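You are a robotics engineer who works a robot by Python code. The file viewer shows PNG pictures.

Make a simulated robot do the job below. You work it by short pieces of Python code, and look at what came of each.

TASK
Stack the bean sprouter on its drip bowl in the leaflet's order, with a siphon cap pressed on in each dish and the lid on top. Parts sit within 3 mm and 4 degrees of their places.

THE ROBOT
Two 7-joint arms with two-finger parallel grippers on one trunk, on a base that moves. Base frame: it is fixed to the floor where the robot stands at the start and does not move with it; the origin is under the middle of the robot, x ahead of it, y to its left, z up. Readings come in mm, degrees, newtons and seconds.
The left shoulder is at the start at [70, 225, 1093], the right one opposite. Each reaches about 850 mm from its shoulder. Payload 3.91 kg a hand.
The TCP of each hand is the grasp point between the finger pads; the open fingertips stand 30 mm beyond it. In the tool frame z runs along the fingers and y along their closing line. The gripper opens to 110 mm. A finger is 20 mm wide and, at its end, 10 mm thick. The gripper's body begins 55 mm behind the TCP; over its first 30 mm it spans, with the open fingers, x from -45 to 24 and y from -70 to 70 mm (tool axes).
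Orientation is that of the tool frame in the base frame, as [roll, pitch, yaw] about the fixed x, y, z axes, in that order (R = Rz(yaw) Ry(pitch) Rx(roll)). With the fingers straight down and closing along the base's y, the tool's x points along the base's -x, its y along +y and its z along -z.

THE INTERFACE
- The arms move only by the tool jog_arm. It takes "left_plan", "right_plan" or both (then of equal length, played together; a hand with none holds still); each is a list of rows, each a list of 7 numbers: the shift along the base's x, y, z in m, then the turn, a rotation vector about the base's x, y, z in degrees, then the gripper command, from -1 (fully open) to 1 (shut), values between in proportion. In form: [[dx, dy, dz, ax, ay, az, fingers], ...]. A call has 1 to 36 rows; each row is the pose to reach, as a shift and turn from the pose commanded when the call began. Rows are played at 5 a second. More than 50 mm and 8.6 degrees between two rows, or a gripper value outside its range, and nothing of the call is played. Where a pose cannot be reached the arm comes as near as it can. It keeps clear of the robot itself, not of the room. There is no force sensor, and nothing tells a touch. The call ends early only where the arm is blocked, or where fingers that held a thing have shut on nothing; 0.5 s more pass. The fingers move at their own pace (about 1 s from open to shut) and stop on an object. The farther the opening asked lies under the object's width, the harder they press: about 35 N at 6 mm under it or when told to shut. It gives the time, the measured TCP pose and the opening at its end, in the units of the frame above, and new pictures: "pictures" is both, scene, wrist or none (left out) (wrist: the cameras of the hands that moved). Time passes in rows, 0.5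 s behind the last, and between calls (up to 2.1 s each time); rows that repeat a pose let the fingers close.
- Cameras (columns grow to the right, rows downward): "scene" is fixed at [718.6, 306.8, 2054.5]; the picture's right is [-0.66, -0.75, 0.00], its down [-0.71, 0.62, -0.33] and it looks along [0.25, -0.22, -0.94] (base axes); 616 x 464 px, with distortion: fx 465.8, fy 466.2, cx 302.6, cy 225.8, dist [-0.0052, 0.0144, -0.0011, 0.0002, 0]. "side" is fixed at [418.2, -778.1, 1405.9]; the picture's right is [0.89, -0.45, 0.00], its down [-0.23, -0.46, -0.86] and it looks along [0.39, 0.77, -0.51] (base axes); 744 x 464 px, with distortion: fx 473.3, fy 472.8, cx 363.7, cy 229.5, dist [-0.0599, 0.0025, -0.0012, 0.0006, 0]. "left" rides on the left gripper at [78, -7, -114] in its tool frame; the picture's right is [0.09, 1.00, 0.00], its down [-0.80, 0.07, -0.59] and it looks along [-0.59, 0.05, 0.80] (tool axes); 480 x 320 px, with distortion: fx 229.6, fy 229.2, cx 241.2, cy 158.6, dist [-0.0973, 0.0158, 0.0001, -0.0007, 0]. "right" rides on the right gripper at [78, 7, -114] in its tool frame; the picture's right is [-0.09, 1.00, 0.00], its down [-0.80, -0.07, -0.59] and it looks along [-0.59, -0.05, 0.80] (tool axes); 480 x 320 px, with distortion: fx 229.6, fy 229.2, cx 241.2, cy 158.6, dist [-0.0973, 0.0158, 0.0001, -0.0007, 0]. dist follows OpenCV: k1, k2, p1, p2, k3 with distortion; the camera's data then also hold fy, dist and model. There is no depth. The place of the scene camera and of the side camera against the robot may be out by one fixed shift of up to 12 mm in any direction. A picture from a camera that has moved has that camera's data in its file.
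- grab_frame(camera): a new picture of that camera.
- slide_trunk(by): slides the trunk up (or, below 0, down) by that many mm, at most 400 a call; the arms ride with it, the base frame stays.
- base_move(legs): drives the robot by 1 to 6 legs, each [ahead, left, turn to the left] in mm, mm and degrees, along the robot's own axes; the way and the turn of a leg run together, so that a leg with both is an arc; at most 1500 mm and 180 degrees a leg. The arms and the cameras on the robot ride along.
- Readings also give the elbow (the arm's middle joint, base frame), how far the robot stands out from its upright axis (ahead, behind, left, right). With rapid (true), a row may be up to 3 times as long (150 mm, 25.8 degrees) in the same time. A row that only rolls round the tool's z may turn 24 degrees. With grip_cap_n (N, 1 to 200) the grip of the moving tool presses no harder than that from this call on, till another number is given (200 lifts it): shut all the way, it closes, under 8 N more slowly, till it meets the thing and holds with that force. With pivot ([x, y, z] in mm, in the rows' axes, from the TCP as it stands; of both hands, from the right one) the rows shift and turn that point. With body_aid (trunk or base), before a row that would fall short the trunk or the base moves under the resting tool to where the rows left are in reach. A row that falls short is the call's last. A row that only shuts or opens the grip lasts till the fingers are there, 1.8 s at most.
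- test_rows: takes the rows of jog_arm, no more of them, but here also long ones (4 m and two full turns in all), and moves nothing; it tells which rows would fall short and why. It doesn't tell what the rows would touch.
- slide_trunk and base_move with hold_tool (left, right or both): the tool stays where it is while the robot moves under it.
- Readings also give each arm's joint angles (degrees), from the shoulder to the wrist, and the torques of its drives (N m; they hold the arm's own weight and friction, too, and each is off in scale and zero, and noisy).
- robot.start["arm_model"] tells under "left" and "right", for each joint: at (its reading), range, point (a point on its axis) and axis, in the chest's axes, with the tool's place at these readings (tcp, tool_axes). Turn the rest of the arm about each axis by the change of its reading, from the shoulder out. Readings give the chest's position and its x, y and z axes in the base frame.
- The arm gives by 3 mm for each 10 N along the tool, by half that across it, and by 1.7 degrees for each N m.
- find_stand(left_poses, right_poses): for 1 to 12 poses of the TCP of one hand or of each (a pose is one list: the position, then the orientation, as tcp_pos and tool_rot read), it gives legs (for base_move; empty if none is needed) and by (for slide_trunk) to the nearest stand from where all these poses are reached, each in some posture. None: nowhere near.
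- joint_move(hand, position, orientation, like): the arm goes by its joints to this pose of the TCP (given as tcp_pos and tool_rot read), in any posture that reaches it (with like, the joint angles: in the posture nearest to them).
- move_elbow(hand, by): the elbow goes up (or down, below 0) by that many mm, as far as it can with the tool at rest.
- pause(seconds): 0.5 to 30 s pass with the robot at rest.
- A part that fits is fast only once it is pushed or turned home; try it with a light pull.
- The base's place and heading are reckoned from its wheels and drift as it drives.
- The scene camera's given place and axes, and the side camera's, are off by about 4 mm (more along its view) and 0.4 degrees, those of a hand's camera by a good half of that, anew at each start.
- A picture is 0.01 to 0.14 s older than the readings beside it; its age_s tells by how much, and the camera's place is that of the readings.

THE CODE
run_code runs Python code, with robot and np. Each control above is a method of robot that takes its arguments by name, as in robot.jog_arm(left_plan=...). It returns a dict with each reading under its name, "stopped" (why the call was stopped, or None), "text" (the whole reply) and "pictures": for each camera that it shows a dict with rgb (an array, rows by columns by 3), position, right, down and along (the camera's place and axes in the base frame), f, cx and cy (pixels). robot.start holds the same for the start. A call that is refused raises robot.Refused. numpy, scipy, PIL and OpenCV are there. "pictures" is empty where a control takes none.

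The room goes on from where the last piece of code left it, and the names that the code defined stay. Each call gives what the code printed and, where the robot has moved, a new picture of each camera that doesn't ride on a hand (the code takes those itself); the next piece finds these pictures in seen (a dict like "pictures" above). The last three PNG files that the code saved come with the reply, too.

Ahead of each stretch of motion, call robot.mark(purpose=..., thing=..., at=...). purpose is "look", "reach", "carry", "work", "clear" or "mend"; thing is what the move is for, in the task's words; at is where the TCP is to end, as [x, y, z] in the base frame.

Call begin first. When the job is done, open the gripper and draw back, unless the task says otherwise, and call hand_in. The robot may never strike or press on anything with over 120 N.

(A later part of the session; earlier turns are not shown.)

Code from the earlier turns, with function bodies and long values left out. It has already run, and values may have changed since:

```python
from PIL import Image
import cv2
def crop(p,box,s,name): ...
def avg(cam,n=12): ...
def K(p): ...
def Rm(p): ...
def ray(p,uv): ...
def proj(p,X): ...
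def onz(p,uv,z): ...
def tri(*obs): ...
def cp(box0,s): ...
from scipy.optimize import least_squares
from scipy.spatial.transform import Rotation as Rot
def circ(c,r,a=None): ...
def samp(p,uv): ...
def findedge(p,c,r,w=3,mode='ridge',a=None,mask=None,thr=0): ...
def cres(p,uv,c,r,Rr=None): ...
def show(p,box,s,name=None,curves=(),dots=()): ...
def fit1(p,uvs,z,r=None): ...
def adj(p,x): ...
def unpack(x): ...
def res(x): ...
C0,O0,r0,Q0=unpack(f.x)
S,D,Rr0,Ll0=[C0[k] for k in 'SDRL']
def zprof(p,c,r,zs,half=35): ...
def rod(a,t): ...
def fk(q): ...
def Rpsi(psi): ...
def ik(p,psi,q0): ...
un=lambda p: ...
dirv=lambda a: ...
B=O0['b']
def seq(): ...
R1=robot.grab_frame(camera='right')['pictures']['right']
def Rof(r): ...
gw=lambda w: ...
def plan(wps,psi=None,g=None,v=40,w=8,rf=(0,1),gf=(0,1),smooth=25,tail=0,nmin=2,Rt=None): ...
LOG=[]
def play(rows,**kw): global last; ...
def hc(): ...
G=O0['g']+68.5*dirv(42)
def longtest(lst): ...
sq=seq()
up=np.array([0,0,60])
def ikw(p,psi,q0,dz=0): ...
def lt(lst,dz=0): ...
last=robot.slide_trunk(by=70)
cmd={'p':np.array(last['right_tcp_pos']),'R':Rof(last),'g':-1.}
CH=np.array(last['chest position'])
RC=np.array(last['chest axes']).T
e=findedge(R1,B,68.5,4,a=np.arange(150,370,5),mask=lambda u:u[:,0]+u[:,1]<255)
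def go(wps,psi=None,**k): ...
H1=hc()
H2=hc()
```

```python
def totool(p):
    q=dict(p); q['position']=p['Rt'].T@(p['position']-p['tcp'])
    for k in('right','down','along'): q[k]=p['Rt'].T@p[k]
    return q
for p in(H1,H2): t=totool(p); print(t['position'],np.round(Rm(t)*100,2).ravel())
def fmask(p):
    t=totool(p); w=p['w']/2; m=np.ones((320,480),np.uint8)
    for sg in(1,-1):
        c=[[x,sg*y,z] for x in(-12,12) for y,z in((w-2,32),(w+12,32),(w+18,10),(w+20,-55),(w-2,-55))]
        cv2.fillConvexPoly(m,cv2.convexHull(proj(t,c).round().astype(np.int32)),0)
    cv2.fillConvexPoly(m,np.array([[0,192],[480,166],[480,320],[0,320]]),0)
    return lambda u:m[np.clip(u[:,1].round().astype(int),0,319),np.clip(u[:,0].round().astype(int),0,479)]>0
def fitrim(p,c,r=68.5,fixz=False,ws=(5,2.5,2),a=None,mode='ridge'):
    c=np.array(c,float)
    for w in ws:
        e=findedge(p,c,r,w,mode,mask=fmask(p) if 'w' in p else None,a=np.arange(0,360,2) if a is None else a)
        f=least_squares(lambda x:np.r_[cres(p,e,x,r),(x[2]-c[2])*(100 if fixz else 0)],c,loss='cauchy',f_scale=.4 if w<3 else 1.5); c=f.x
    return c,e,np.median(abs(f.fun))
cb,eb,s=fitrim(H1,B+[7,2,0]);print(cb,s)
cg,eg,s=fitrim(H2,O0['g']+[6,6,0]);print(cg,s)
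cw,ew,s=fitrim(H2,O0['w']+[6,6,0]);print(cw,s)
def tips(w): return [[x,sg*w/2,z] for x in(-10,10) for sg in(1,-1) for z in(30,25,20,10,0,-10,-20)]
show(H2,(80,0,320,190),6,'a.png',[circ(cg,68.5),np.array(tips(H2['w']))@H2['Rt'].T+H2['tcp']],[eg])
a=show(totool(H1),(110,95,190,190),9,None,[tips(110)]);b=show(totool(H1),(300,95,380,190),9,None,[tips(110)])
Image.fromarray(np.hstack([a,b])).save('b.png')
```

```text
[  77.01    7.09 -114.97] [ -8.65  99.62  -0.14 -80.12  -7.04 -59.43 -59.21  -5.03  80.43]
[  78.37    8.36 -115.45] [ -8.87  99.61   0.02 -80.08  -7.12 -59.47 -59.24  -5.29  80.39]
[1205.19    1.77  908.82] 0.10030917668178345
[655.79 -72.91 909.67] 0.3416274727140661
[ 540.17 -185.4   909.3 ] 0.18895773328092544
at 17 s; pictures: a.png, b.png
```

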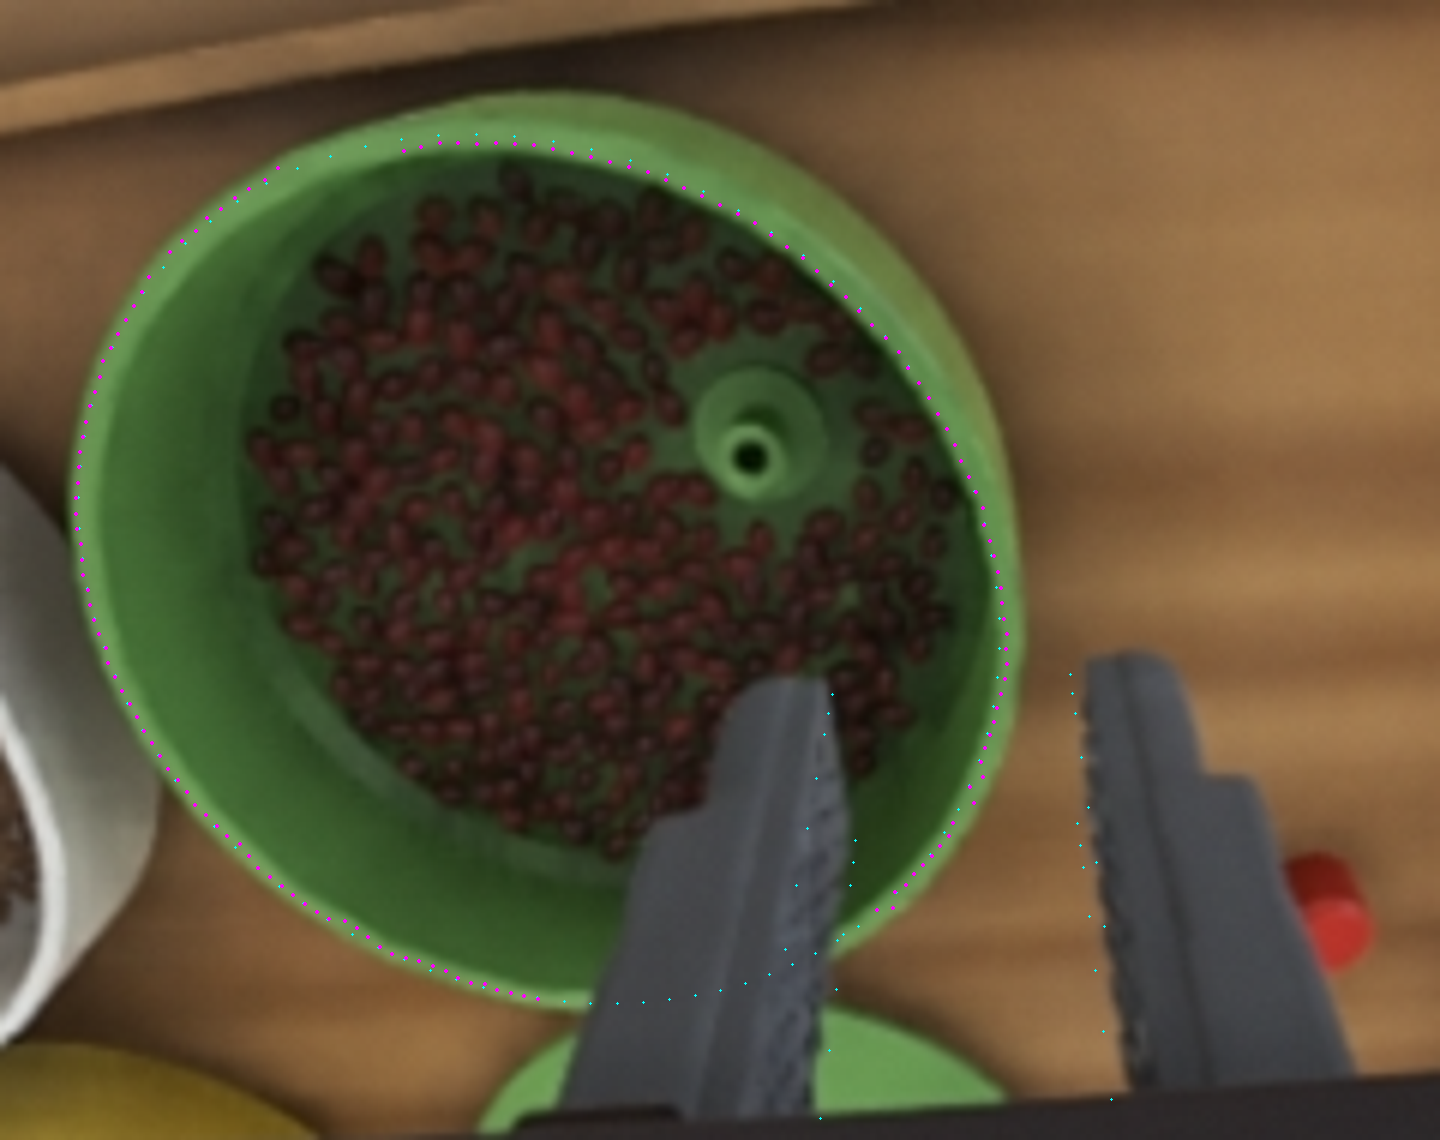

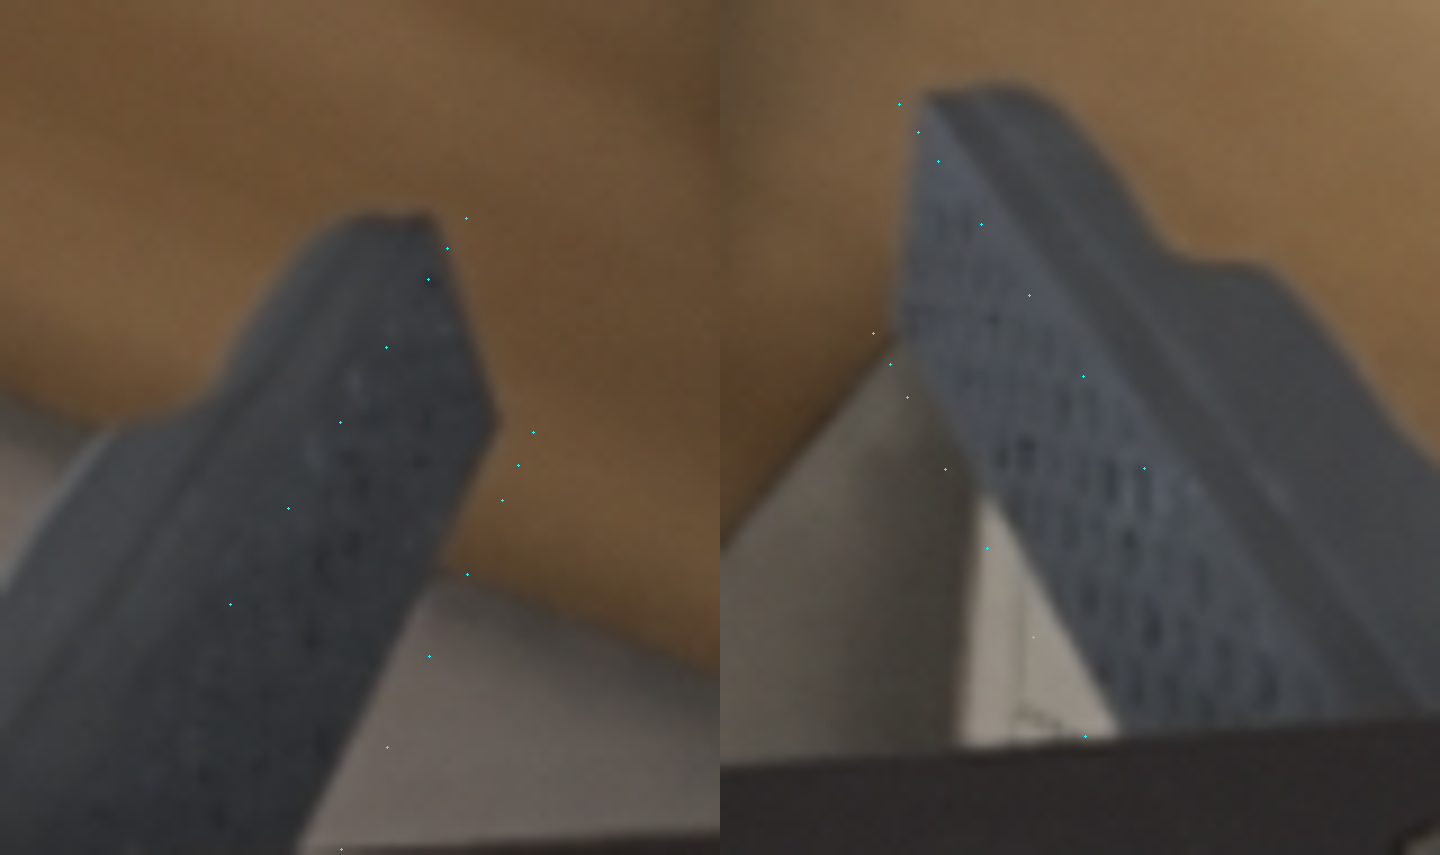

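```python
TC=dict(totool(H1)); TC['position']=np.array([77.8,7.2,-114.4])
Mx=(Rm(totool(H1))+Rm(totool(H2)))/2; TC['right'],TC['down'],TC['along']=Mx
def tcam(p):
    q=dict(TC);q['rgb']=p['rgb'];q['w']=p['w'];q['tcp']=np.zeros(3)
    F=np.diag([-1.,1,-1]);q['Rt']=F;q['position']=F@TC['position']
    for k in('right','down','along'): q[k]=F@TC[k]
    return q   # hand frame: origin TCP, x ahead, y left, z up
def fitring(p,c,ri=67,ro=70,free=False,tilt=False,a=None,ws=(1.8,1.3,1.3),fixz=False):
    a=np.arange(0,360,2) if a is None else a; x=np.r_[c,ri,ro,0,0];m=fmask(p)
    for w in ws:
        Rr=Rot.from_rotvec(np.radians([x[5],x[6],0])).as_matrix()
        q=dict(p);q['position']=Rr.T@(p['position']-x[:3])+x[:3]
        for k in('right','down','along'): q[k]=Rr.T@p[k]
        ei=findedge(q,x[:3],x[3],w,'edge',a,m,3);eo=findedge(q,x[:3],x[4],w,'edge',a,m,3)
        def r(x):
            Rr=Rot.from_rotvec(np.radians([x[5],x[6],0])).as_matrix()
            return np.r_[cres(p,ei,x[:3],x[3],Rr),cres(p,eo,x[:3],x[4],Rr)]
        def full(y): return np.r_[y[:2],c[2] if fixz else y[2],68.5-y[3],68.5+y[3],y[4:6] if tilt else [0,0]]
        f=least_squares(lambda y:r(full(y)),np.r_[x[:3],(x[4]-x[3])/2,x[5:]],loss='cauchy',f_scale=.3);x=full(f.x)
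    return x,np.r_[ei,eo],np.median(abs(f.fun))
for p,c in((H1,cb),(H2,cg),(H2,cw)):
    print(fitring(p,c)[::2],fitring(p,c,tilt=True)[::2])
xg=fitring(tcam(H2),np.diag([-1.,1,-1])@H2['Rt'].T@(cg-H2['tcp']))[0];print(xg)
# fixed cameras into the present frame
th=np.radians(-.38);Rz=Rot.from_euler('z',th).as_matrix();tt=np.mean([c-Rz@O0[o] for o,c in(('g',cg),('w',cw),('b',cb))],0);tt[2]=0
def mv(p):
    q=dict(p);q['position']=Rz@p['position']+tt
    for k in('right','down','along'): q[k]=Rz@p[k]
    return q
Sn,Dn=mv(S),mv(D);On={k:Rz@v+tt for k,v in {**O0,**Q0}.items()};print(On)
def fx(cam):
    q=dict(Sn if cam=='scene' else Dn);q['rgb']=robot.grab_frame(camera=cam)['pictures'][cam]['rgb'];return q
tp=np.array([[x,y,30] for x in(-10,10) for y in(-23.7,-13.7,13.7,23.7)])@H2['Rt'].T+H2['tcp']
show(fx('side'),(270,185,360,275),12,'a.png',[tp,circ(On['g'],68.5)])
```

```text
(array([1204.28,    2.05,  910.09,   66.42,   70.58,    0.  ,    0.  ]), np.float64(0.10020087085518514)) (array([1204.33,    2.09,  909.93,   66.43,   70.57,   -0.23,   -0.07]), np.float64(0.10322032243290792))
(array([656.7 , -72.02, 909.91,  66.47,  70.53,   0.  ,   0.  ]), np.float64(0.19362585510166141)) (array([656.85, -72.03, 909.57,  66.48,  70.52,  -0.24,   0.54]), np.float64(0.18221133307069096))
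(array([ 540.83, -183.65,  910.3 ,   66.41,   70.59,    0.  ,    0.  ]), np.float64(0.11148582165506633)) (array([ 540.79, -183.79,  910.16,   66.41,   70.59,   -0.03,   -0.03]), np.float64(0.11689538505898811))
[ -0.62 -62.55 -75.85  66.47  70.53   0.     0.  ]
{'g': array([656.75, -73.36, 909.17]), 'w': array([ 540.45, -184.69,  909.17]), 'y': array([ 647.09, -303.96,  909.17]), 'b': array([1203.95,    1.51,  910.05]), 'knob': array([ 766.52, -196.66,  900.68]), 'cap1': array([806.79, -52.49, 883.09]), 'cap2': array([ 852.75, -105.78,  883.08]), 'cap3': array([ 879.76, -149.67,  883.07]), 'gs': array([667.99, -39.16, 887.61]), 'ws': array([ 541.14, -220.67,  887.69]), 'ys': array([ 611.51, -298.76,  887.74]), 'TL': array([1703.5 ,  287.66, 1125.18]), 'TR': array([1391.22,    7.09, 1125.6 ])}
at 17 s; pictures: a.png
```

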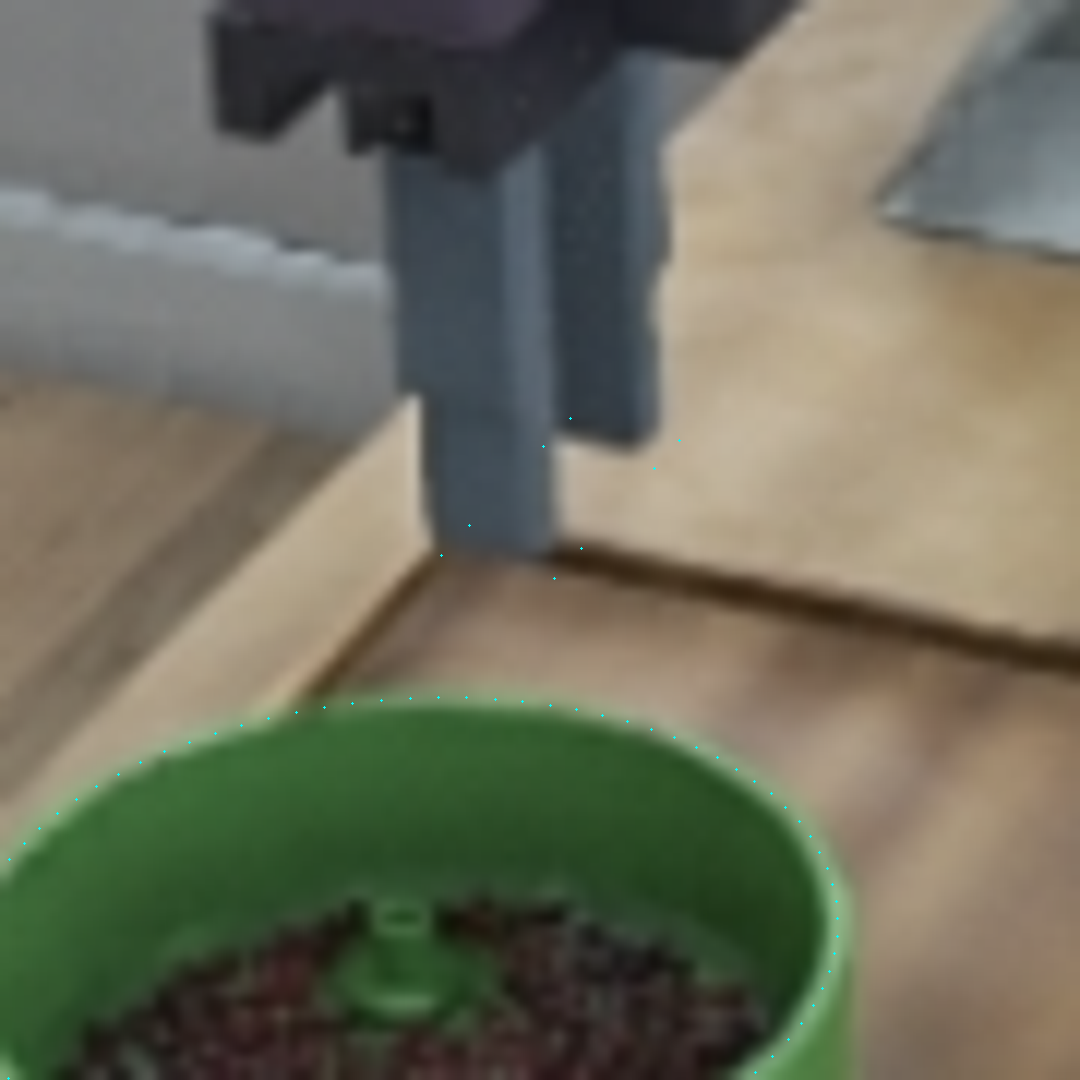

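```python
f1=cp((110,95),9);f2=cp((300,95),9);f3=cp((80,0),6)
ob=[(10,-1,110,f1(432,213)),(-10,-1,110,f1(499,415)),(10,1,110,f2(202,95)),(-10,1,110,f2(173,325)),(10,-1,27.7,f3(823,680)),(-10,-1,27.7,f3(849,822)),(10,1,27.7,f3(1086,659))]
def r(x):
    c=adj(TC,x); return np.r_[np.concatenate([(proj(c,[a*(1+x[7]/10),s*(w/2+x[6]),30])-u)/.4 for a,s,w,u in ob]),x[:3]/2.5,x[3:6]/.2,x[6]/1,x[7]/.5]
f=least_squares(r,np.zeros(8));print(f.x,f.fun,np.sqrt(np.diag(np.linalg.inv(f.jac.T@f.jac))))
xc=f.x
c=adj(TC,xc);c['rgb']=H1['rgb']
a=show(c,(110,95,190,190),9,None,[tips(110+2*xc[6])]);b=show(c,(300,95,380,190),9,None,[tips(110+2*xc[6])])
Image.fromarray(np.hstack([a,b])).save('b.png')
```

```text
[-3.3   0.19  2.61  0.06 -0.05 -0.22  0.79 -0.5 ] [ 0.62 -0.78  0.59  1.17 -0.07  0.37  0.41 -1.5   0.14 -0.19 -1.15  0.89
 -0.48  0.14 -1.32  0.08  1.04  0.31 -0.25 -1.08  0.79 -1.01] [0.61 0.56 0.74 0.17 0.19 0.13 0.21 0.12]
at 17 s; pictures: b.png
```

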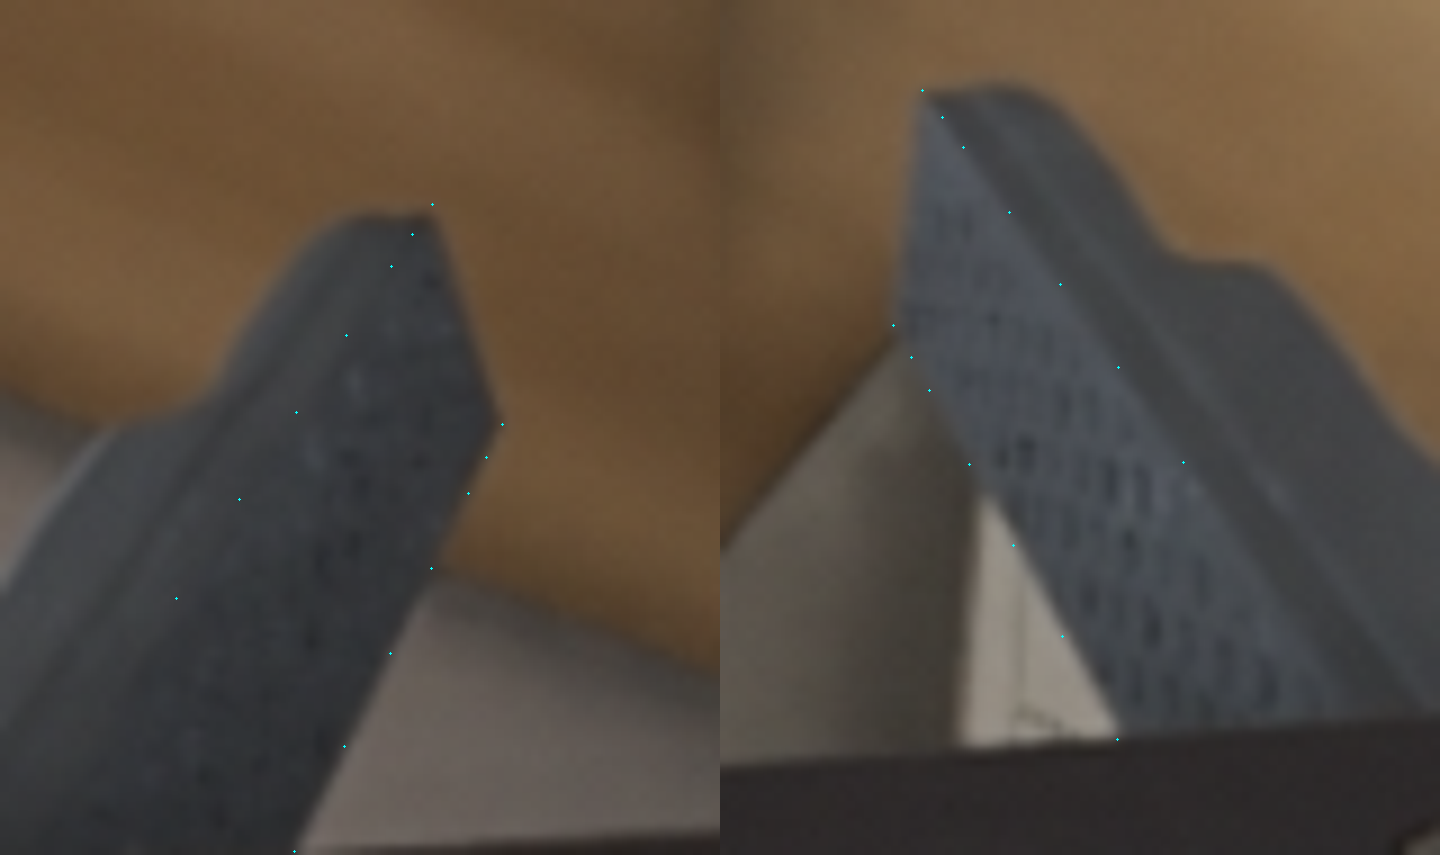

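```python
TC0=dict(TC);TC=adj(TC0,xc)
def wcam(p):
    q=dict(p)
    Rc=Rm(p).T@Rm(TC0); Rt=Rot.from_matrix([Rc,p['Rt']]).mean().as_matrix()
    tcp=(p['tcp']+p['position']-Rc@TC0['position'])/2
    q['tcp']=tcp;q['Rt']=Rt;q['position']=tcp+Rt@TC['position']
    for k in('right','down','along'): q[k]=Rt@TC[k]
    q['raw']=p
    return q
def hw():
    q=wcam(hc());q['cmd']=cmd['p'].copy();return q
W1,W2=wcam(H1),wcam(H2)
cb=fitring(W1,fitrim(W1,cb+[3,0,-3])[0])[0][:3];cg=fitring(W2,fitrim(W2,cg+[2,-2,-3])[0])[0][:3];cw=fitring(W2,fitrim(W2,cw+[2,-2,-3])[0])[0][:3]
print(cb,cg,cw,W2['tcp']-cmd['p'])
f=least_squares(lambda x:np.concatenate([Rot.from_euler('z',x[3],degrees=True).apply(O0[o])+x[:3]-c for o,c in(('g',cg),('w',cw),('b',cb))]),np.zeros(4));print(f.x,f.fun)
Rz=Rot.from_euler('z',f.x[3],degrees=True).as_matrix();tt=f.x[:3]
Sn,Dn=mv(S),mv(D);On={k:Rz@v+tt for k,v in {**O0,**Q0}.items()};print(On)
off=W2['tcp']-cmd['p']
G=cg+68.3*dirv(42)+[0,0,2]
robot.mark(purpose='reach',thing='green dish',at=G.tolist())
go([G-off],v=30)
H3=hw(); print(fitring(tcam(H3),[0,-68.3,-2],ws=(3,1.5,1.3))[::2])
show(tcam(H3),(0,0,480,200),3,'a.png',[circ([0,-68.3,-2],68.5)])
```

```text
[1207.4     1.45  907.43] [659.25 -75.13 906.96] [ 543.93 -187.09  907.57] [-1.89  0.67 -0.06]
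[ 9.55  4.54 -2.14 -0.19] [ 0.6  -0.11  0.07 -0.01  0.15 -0.55 -0.59 -0.05  0.48]
{'g': array([659.85, -75.24, 907.02]), 'w': array([ 543.92, -186.94,  907.02]), 'y': array([ 650.95, -305.86,  907.02]), 'b': array([1206.81,    1.4 ,  907.91]), 'knob': array([ 770.03, -198.19,  898.54]), 'cap1': array([809.83, -53.89, 880.95]), 'cap2': array([ 855.96, -107.02,  880.94]), 'cap3': array([ 883.12, -150.82,  880.93]), 'gs': array([670.99, -41.  , 885.47]), 'ws': array([ 544.72, -222.92,  885.55]), 'ys': array([ 615.35, -300.78,  885.6 ]), 'TL': array([1705.44,  289.17, 1123.04]), 'TR': array([1394.07,    7.59, 1123.46])}
t 17.9 stopped None tcp [708.7, -30.8, 908.5] err [-3.2  -0.7  -0.52] rot [-180.0, 0.2, 131.7] w 27.5 
  q [71.1, 133.5, -122.1, 114.4, -42.6, -5.2, 108.4] tq [-4.94, 4.86, 5.44, -0.26, 0.17, 0.15, -0.07] elb [ 357.  -61. 1386.] chest [691.2, 505.4, 1332.0]
(array([ -0.55, -67.9 ,  -2.81,  68.37,  68.63,   0.  ,   0.  ]), np.float64(0.3718497697693839))
at 18 s; pictures: scene, side, a.png
```

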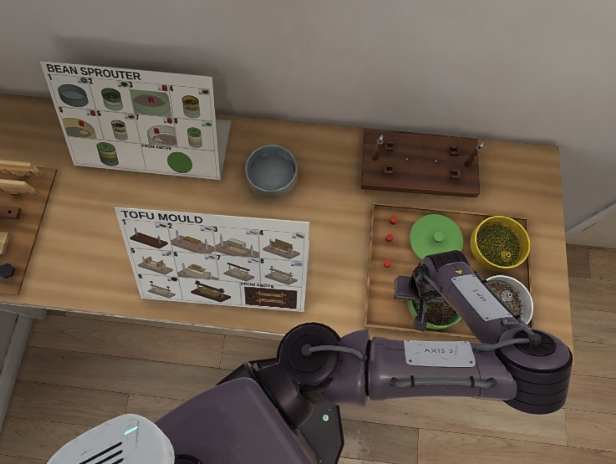

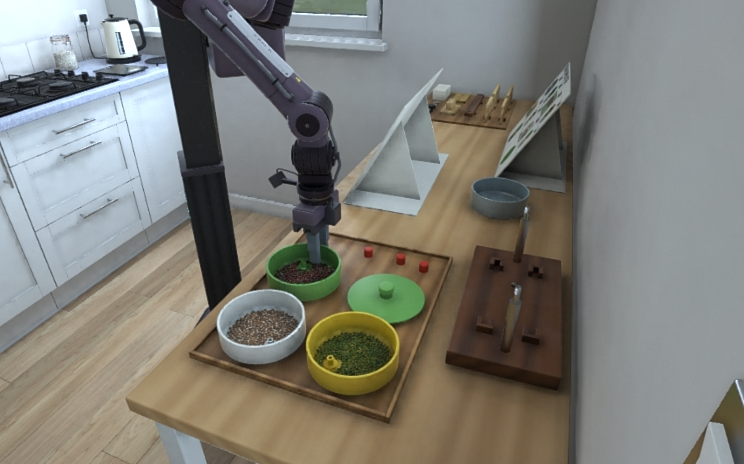

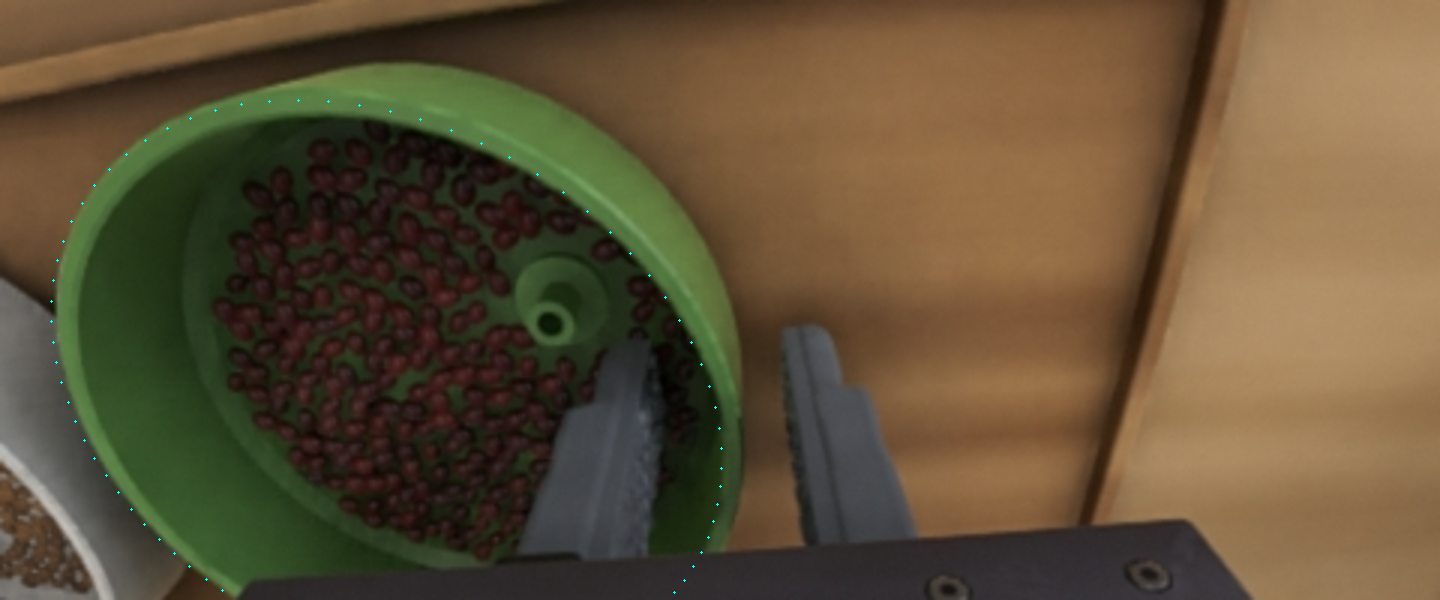

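```python
def ring(p,c,**k):
    x=fitring(p,np.array(c,float),66.5,70.5,ws=(3.2,2.5,1.8,1.3),**k); return x
print(ring(tcam(H3),[0,-66.5,-2])[::2])
def grip(g,**k): return play([[0,0,0,0,0,0,float(g)]],**k)
grip(1)
H4=hw();print(ring(tcam(H4),[0,-68,-2],tilt=True)[::2])
GP=cb+68.3*dirv(133)+[0,0,39.5]
robot.mark(purpose='carry',thing='green dish',at=GP.tolist())
go([cmd['p']+[0,0,25],cmd['p']+[25,-5,60]],v=25)
H5=hw();x,e,s=ring(tcam(H5),[0,-68,-2],tilt=True);print(x,s)
show(tcam(H5),(0,0,320,200),4.5,'a.png',[circ([0,-68.3,-2],68.5)],[e])
show(fx('side'),(250,170,400,300),8,'b.png')
```

```text
(array([  0.64, -65.72,  -2.76,  66.43,  70.57,   0.  ,   0.  ]), np.float64(0.12439544884719844))
t 18.8 stopped None tcp [707.6, -31.3, 909.4] err [-4.3  -1.2   0.38] rot [179.9, 0.1, 131.7] w 2.3 
  q [71.2, 133.4, -122.2, 114.2, -42.6, -5.1, 108.4] tq [-5.57, 5.36, 5.75, -0.03, -0.06, -0.06, 0.03] elb [ 359.  -62. 1383.] chest [691.4, 505.0, 1332.0]
(array([ -1.4 , -60.62,  10.62,  66.02,  70.98,   5.53,  -1.62]), np.float64(0.26263771708898226))
t 20.3 stopped None tcp [733.1, -36.5, 969.9] err [-3.8  -1.4   0.88] rot [179.9, 0.0, 131.9] w 2.2 
  q [67.6, 137.3, -107.6, 120.0, -53.3, -1.2, 113.4] tq [-5.32, 5.73, 6.46, -0.85, 0.05, 0.02, -0.04] elb [ 358.  -76. 1406.] chest [691.3, 504.9, 1331.9]
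[  0.84 -75.1  -13.66  66.67  70.33  -7.14   0.81] 0.2781288576810067
at 20 s; pictures: scene, side, a.png, b.png
```

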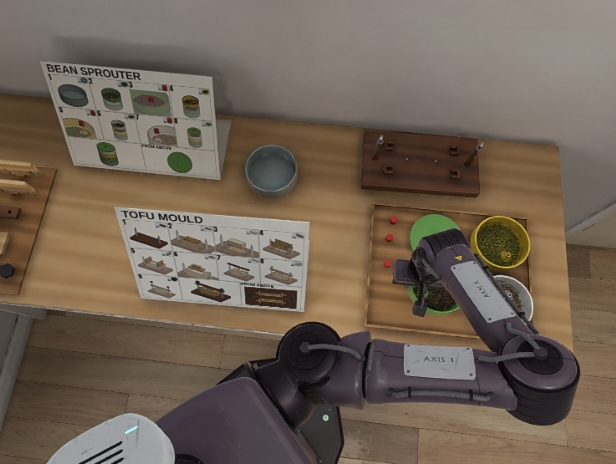

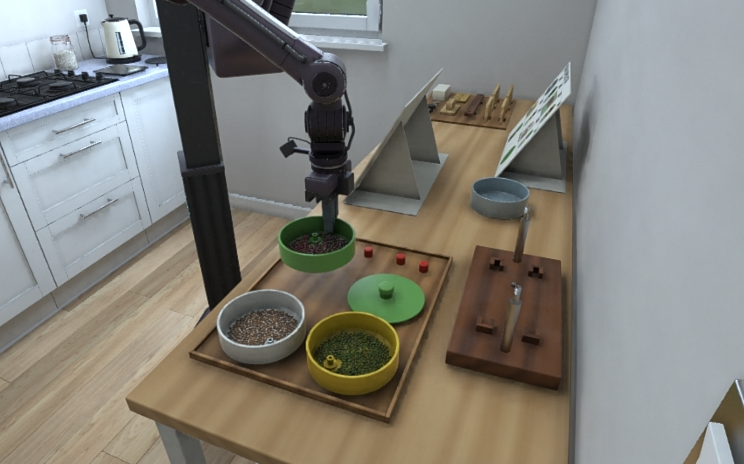

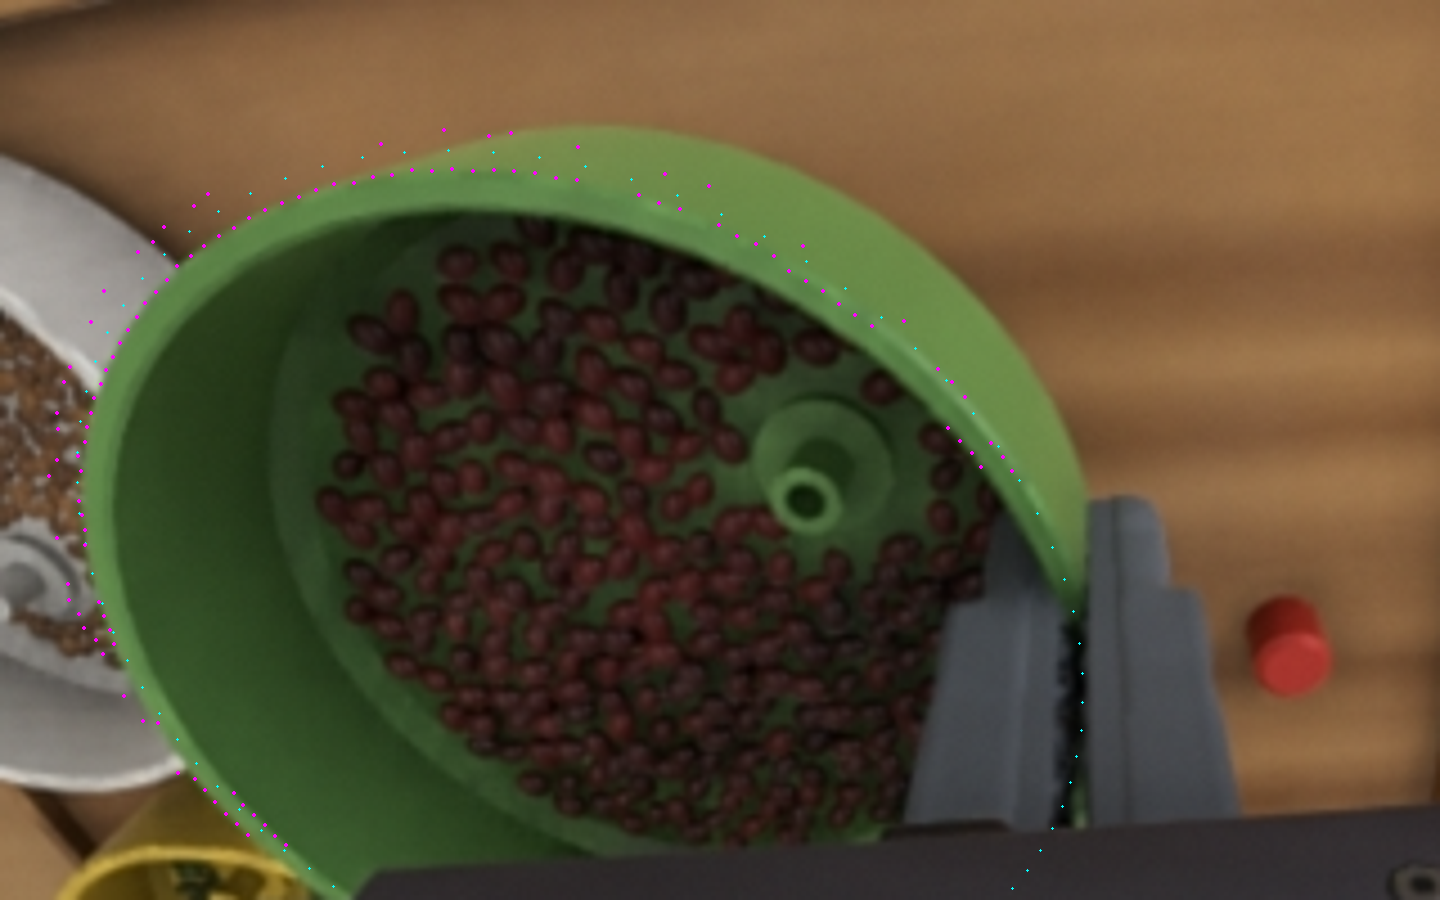

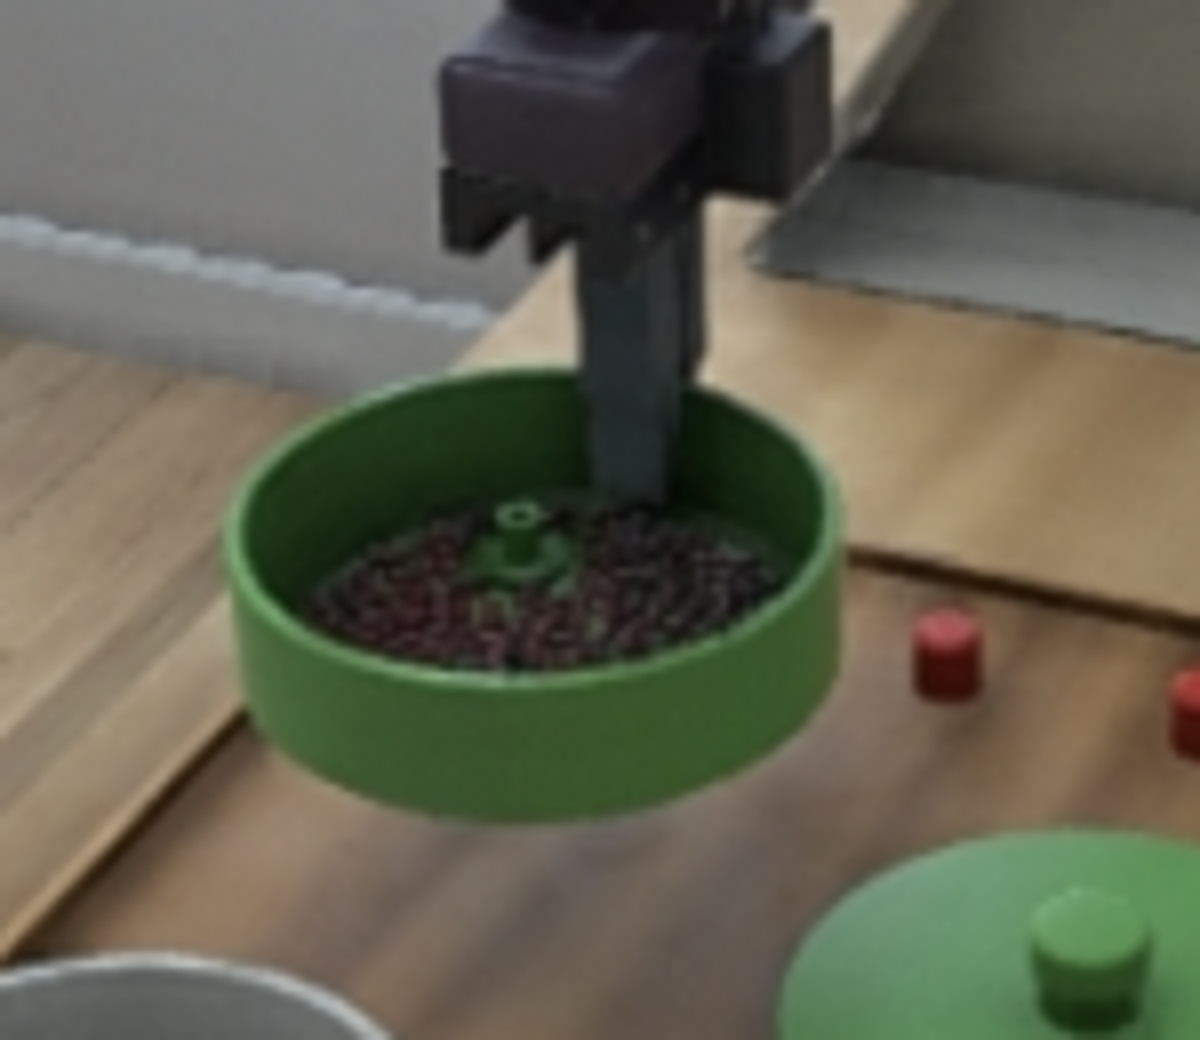

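```python
from scipy.ndimage import gaussian_filter
def coarse(p,c,rad=6,rs=(66.5,70.5),st=.75):
    im=p['rgb'].astype(float); gx=gaussian_filter(im,(.9,.9,0),order=(0,1,0));gy=gaussian_filter(im,(.9,.9,0),order=(1,0,0)); m=fmask(p)
    best=(-1,None);a=np.arange(0,360,4)
    uv=proj(p,circ(c,68.5,a)); t=proj(p,circ(c,68.5,a+.5))-uv; t/=np.linalg.norm(t,axis=1)[:,None]
    for dx in np.arange(-rad,rad+.1,st):
        for dy in np.arange(-rad,rad+.1,st):
            sc=0
            for r in rs:
                u=proj(p,circ(np.array(c)+[dx,dy,0],r,a));ok=m(u)&(u[:,0]>0)&(u[:,0]<479)&(u[:,1]>0);i=u[ok].round().astype(int)
                g=np.linalg.norm(gx[i[:,1],i[:,0]]*t[ok,1:2]-gy[i[:,1],i[:,0]]*t[ok,0:1],axis=1); sc+=np.sqrt(g).sum()
            if sc>best[0]: best=(sc,np.array(c)+[dx,dy,0])
    return best[1]
def ring(p,c,rad=6,**k): return fitring(p,coarse(p,np.array(c,float),rad),66.5,70.5,ws=(2,1.5,1.3),**k)
for H in(H4,H5):
    print(ring(tcam(H),[1,-68,-3])[::2]); x,e,s=ring(tcam(H),[1,-68,-3],tilt=True);print(x,s)
show(tcam(H5),(0,0,320,200),4.5,'a.png',[],[e])
def redc(p,uv,rad=14):
    im=p['rgb'].astype(float);u,v=np.round(uv).astype(int);w=im[v-rad:v+rad,u-rad:u+rad];return w
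print(onz(H5,cp((0,0),4.5)(1291,661),882), onz(W2,cp((80,0),6)(1335,933),882))
for H in(W2,H3,H4,H5): print(H['tcp'],H['raw']['tcp'])
print([l[0]['robot x, y, heading'] for l in LOG])
def sync(): cmd['p']=np.array(last['right_tcp_pos'],float)
cmd['p']=H5['tcp'].copy()
rows=plan([[860,-75,975],[1010,-50,975],GP+[0,0,25]],43,rf=(0.1,.97),smooth=50,v=35,w=7);print(len(rows),robot.test_rows(right_plan=rows)['text'])
def clear(rows,dish=None):
    out=[]
    for r in rows:
        p=cmd['p']+1000*np.array(r[:3]);Rr=(Rot.from_rotvec(np.radians(r[3:6]))*cmd['R']).as_matrix()
        body=np.array([[x,y,z] for x in(-55,30) for y in(-72,0,72) for z in(-55,-110)]+[[108,7,-125],[80,30,-125],[80,-15,-125]]+[[55*np.cos(t),55*np.sin(t),-190] for t in np.arange(0,6.3,.7)])@Rr.T+p
        b=np.array([un(x) for x in body]);d=np.linalg.norm(np.maximum(0,np.c_[680-b[:,0],b[:,1]-218,b[:,2]-1125]),axis=1).min()
        o=[*un(p),d]
        if dish is not None:
            c=p+Rr@(np.array(dish)*[-1,1,-1]); o+=[np.linalg.norm(c[:2]-[1043,-240])-80,np.linalg.norm(np.maximum(0,[680-un(c)[0],un(c)[1]-250]))-70,np.linalg.norm(c[:2]-cb[:2])-141]
        out.append(o)
    return np.array(out).round().astype(int)
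print(clear(rows,[2,-68,0]))
```

```text
(array([  3.99, -67.35,  -1.37,  66.44,  70.56,   0.  ,   0.  ]), np.float64(0.19659741626898936))
[  4.09 -67.95  -2.5   66.43  70.57  -0.52   0.15] 0.11327895328873731
(array([  3.96, -67.4 ,  -1.52,  66.48,  70.52,   0.  ,   0.  ]), np.float64(0.11090735053949194))
[  4.03 -67.8   -2.33  66.47  70.53  -0.4    0.15] 0.11000122617523787
[807.72 -53.48 882.  ] [808.21 -51.31 882.  ]
[703.58 -31.06 984.94] [703.4 -31.6 984.4]
[709.12 -30.9  909.33] [708.7 -30.8 908.5]
[708.57 -30.88 908.77] [707.6 -31.3 909.4]
[734.43 -36.94 970.2 ] [733.1 -36.5 969.9]
[[685.8, 507.2, -4.8], [685.8, 507.2, -4.8], [685.8, 507.2, -4.8], [685.8, 507.2, -4.8], [685.8, 507.2, -4.8]]
18 every row is in reach
[[ 440  152  970  168  304  238  383]
 [ 449  168  971  159  287  229  367]
 [ 464  193  972  144  255  214  340]
 [ 480  219  973  130  218  198  309]
 [ 496  243  974  117  181  180  279]
 [ 515  265  975  106  147  161  247]
 [ 539  282  975   92  115  141  213]
 [ 564  299  975   76   87  123  177]
 [ 589  315  975   63   64  109  142]
 [ 614  330  975   55   50  102  107]
 [ 641  341  975   52   51   97   71]
 [ 670  348  974   52   67   94   34]
 [ 699  353  974   57   93   97   -3]
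 [ 729  357  973   62  123  103  -41]
 [ 758  361  973   68  155  109  -79]
 [ 788  366  972   75  190  114 -116]
 [ 805  368  972   78  209  116 -137]
 [ 811  369  972   79  214  117 -139]]
at 20 s; pictures: scene, side, a.png
```

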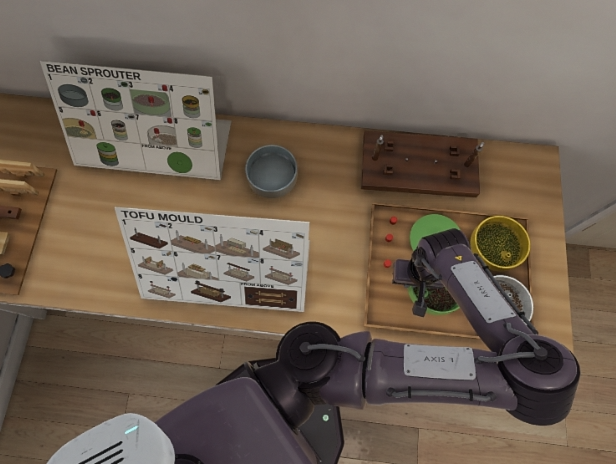

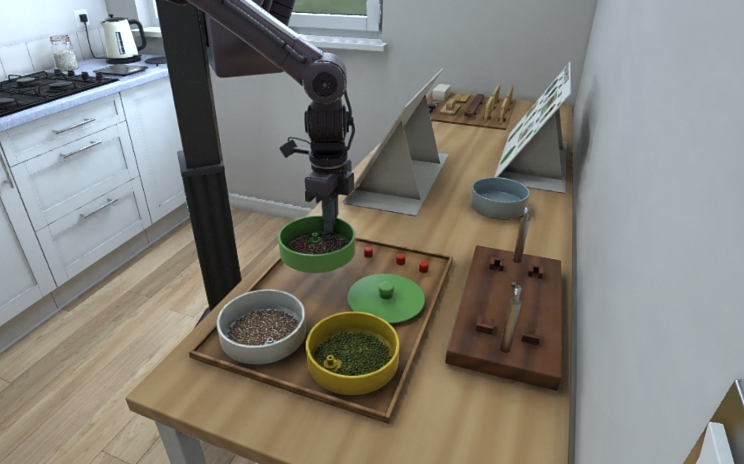

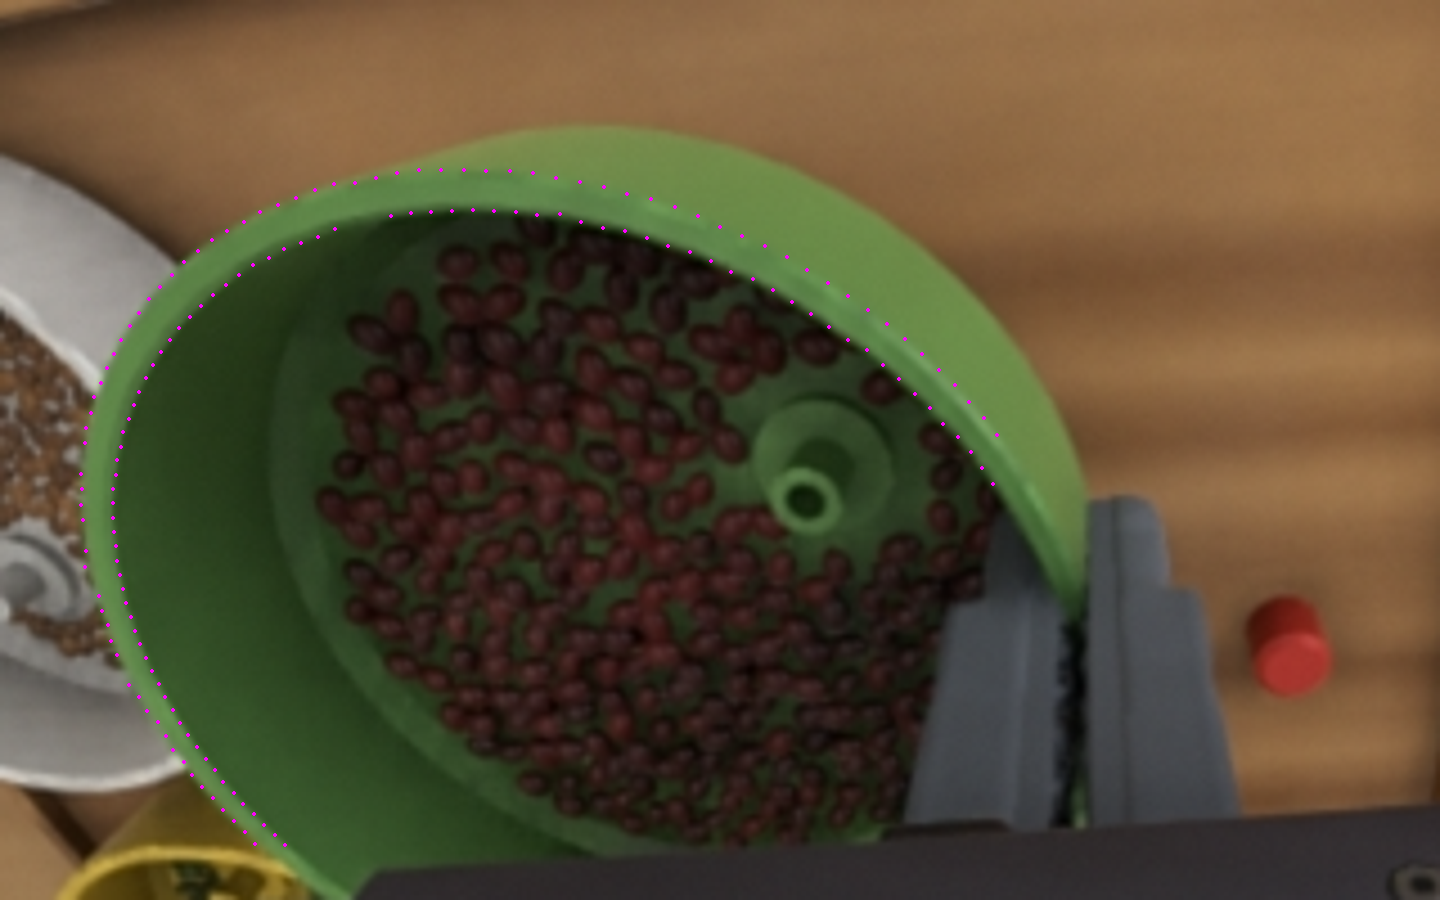

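```python
def Rz_(a): return Rot.from_euler('z',a,degrees=True).as_matrix()
hd=np.array([4.0,-67.6,-2.0])
GP=cb+[0,0,37]-Rz_(43)@hd
robot.mark(purpose='carry',thing='green dish',at=GP.tolist())
go([[860,-75,975],[1010,-53,975],GP+[0,0,19]],43,rf=(0.1,.97),smooth=50,v=32,w=7)
H6=hw();print(H6['tcp'],GP); x6,e,s=ring(tcam(H6),hd,2,tilt=True);print(x6,s)
F=np.diag([-1.,1,-1]); dc=H6['tcp']+H6['Rt']@F@hd; print(dc,cb)
show(H6,(0,0,320,200),4.5,'a.png',[circ(cb,70.5),circ(cb-[0,0,47],70.5)])
D6=fx('side');S6=fx('scene')
show(D6,(455,135,545,230),11,'b.png',[circ(cb,68.5),circ(dc,68.5)])
show(S6,(225,115,320,210),11,'c.png',[circ(cb,68.5),circ(dc,68.5)])
```

```text
t 24.4 stopped None tcp [1157.9, 49.4, 963.8] err [-0.47  1.24 -1.63] rot [-179.8, 0.1, -137.1] w 2.2 
  q [74.7, 61.2, -86.8, 76.1, -77.8, -4.8, 56.9] tq [13.44, 3.5, 8.41, -0.14, 0.21, -0.01, 0.01] elb [ 576.  207. 1291.] chest [693.7, 504.4, 1332.3]
[1158.96   48.68  964.21] [1158.37   48.16  946.43]
[  4.05 -67.95  -2.39  66.53  70.47  -0.28  -0.13] 0.12165819951437817
[1207.88    1.84  962.49] [1207.4     1.45  907.43]
at 24 s; pictures: scene, side, a.png, b.png, c.png
```

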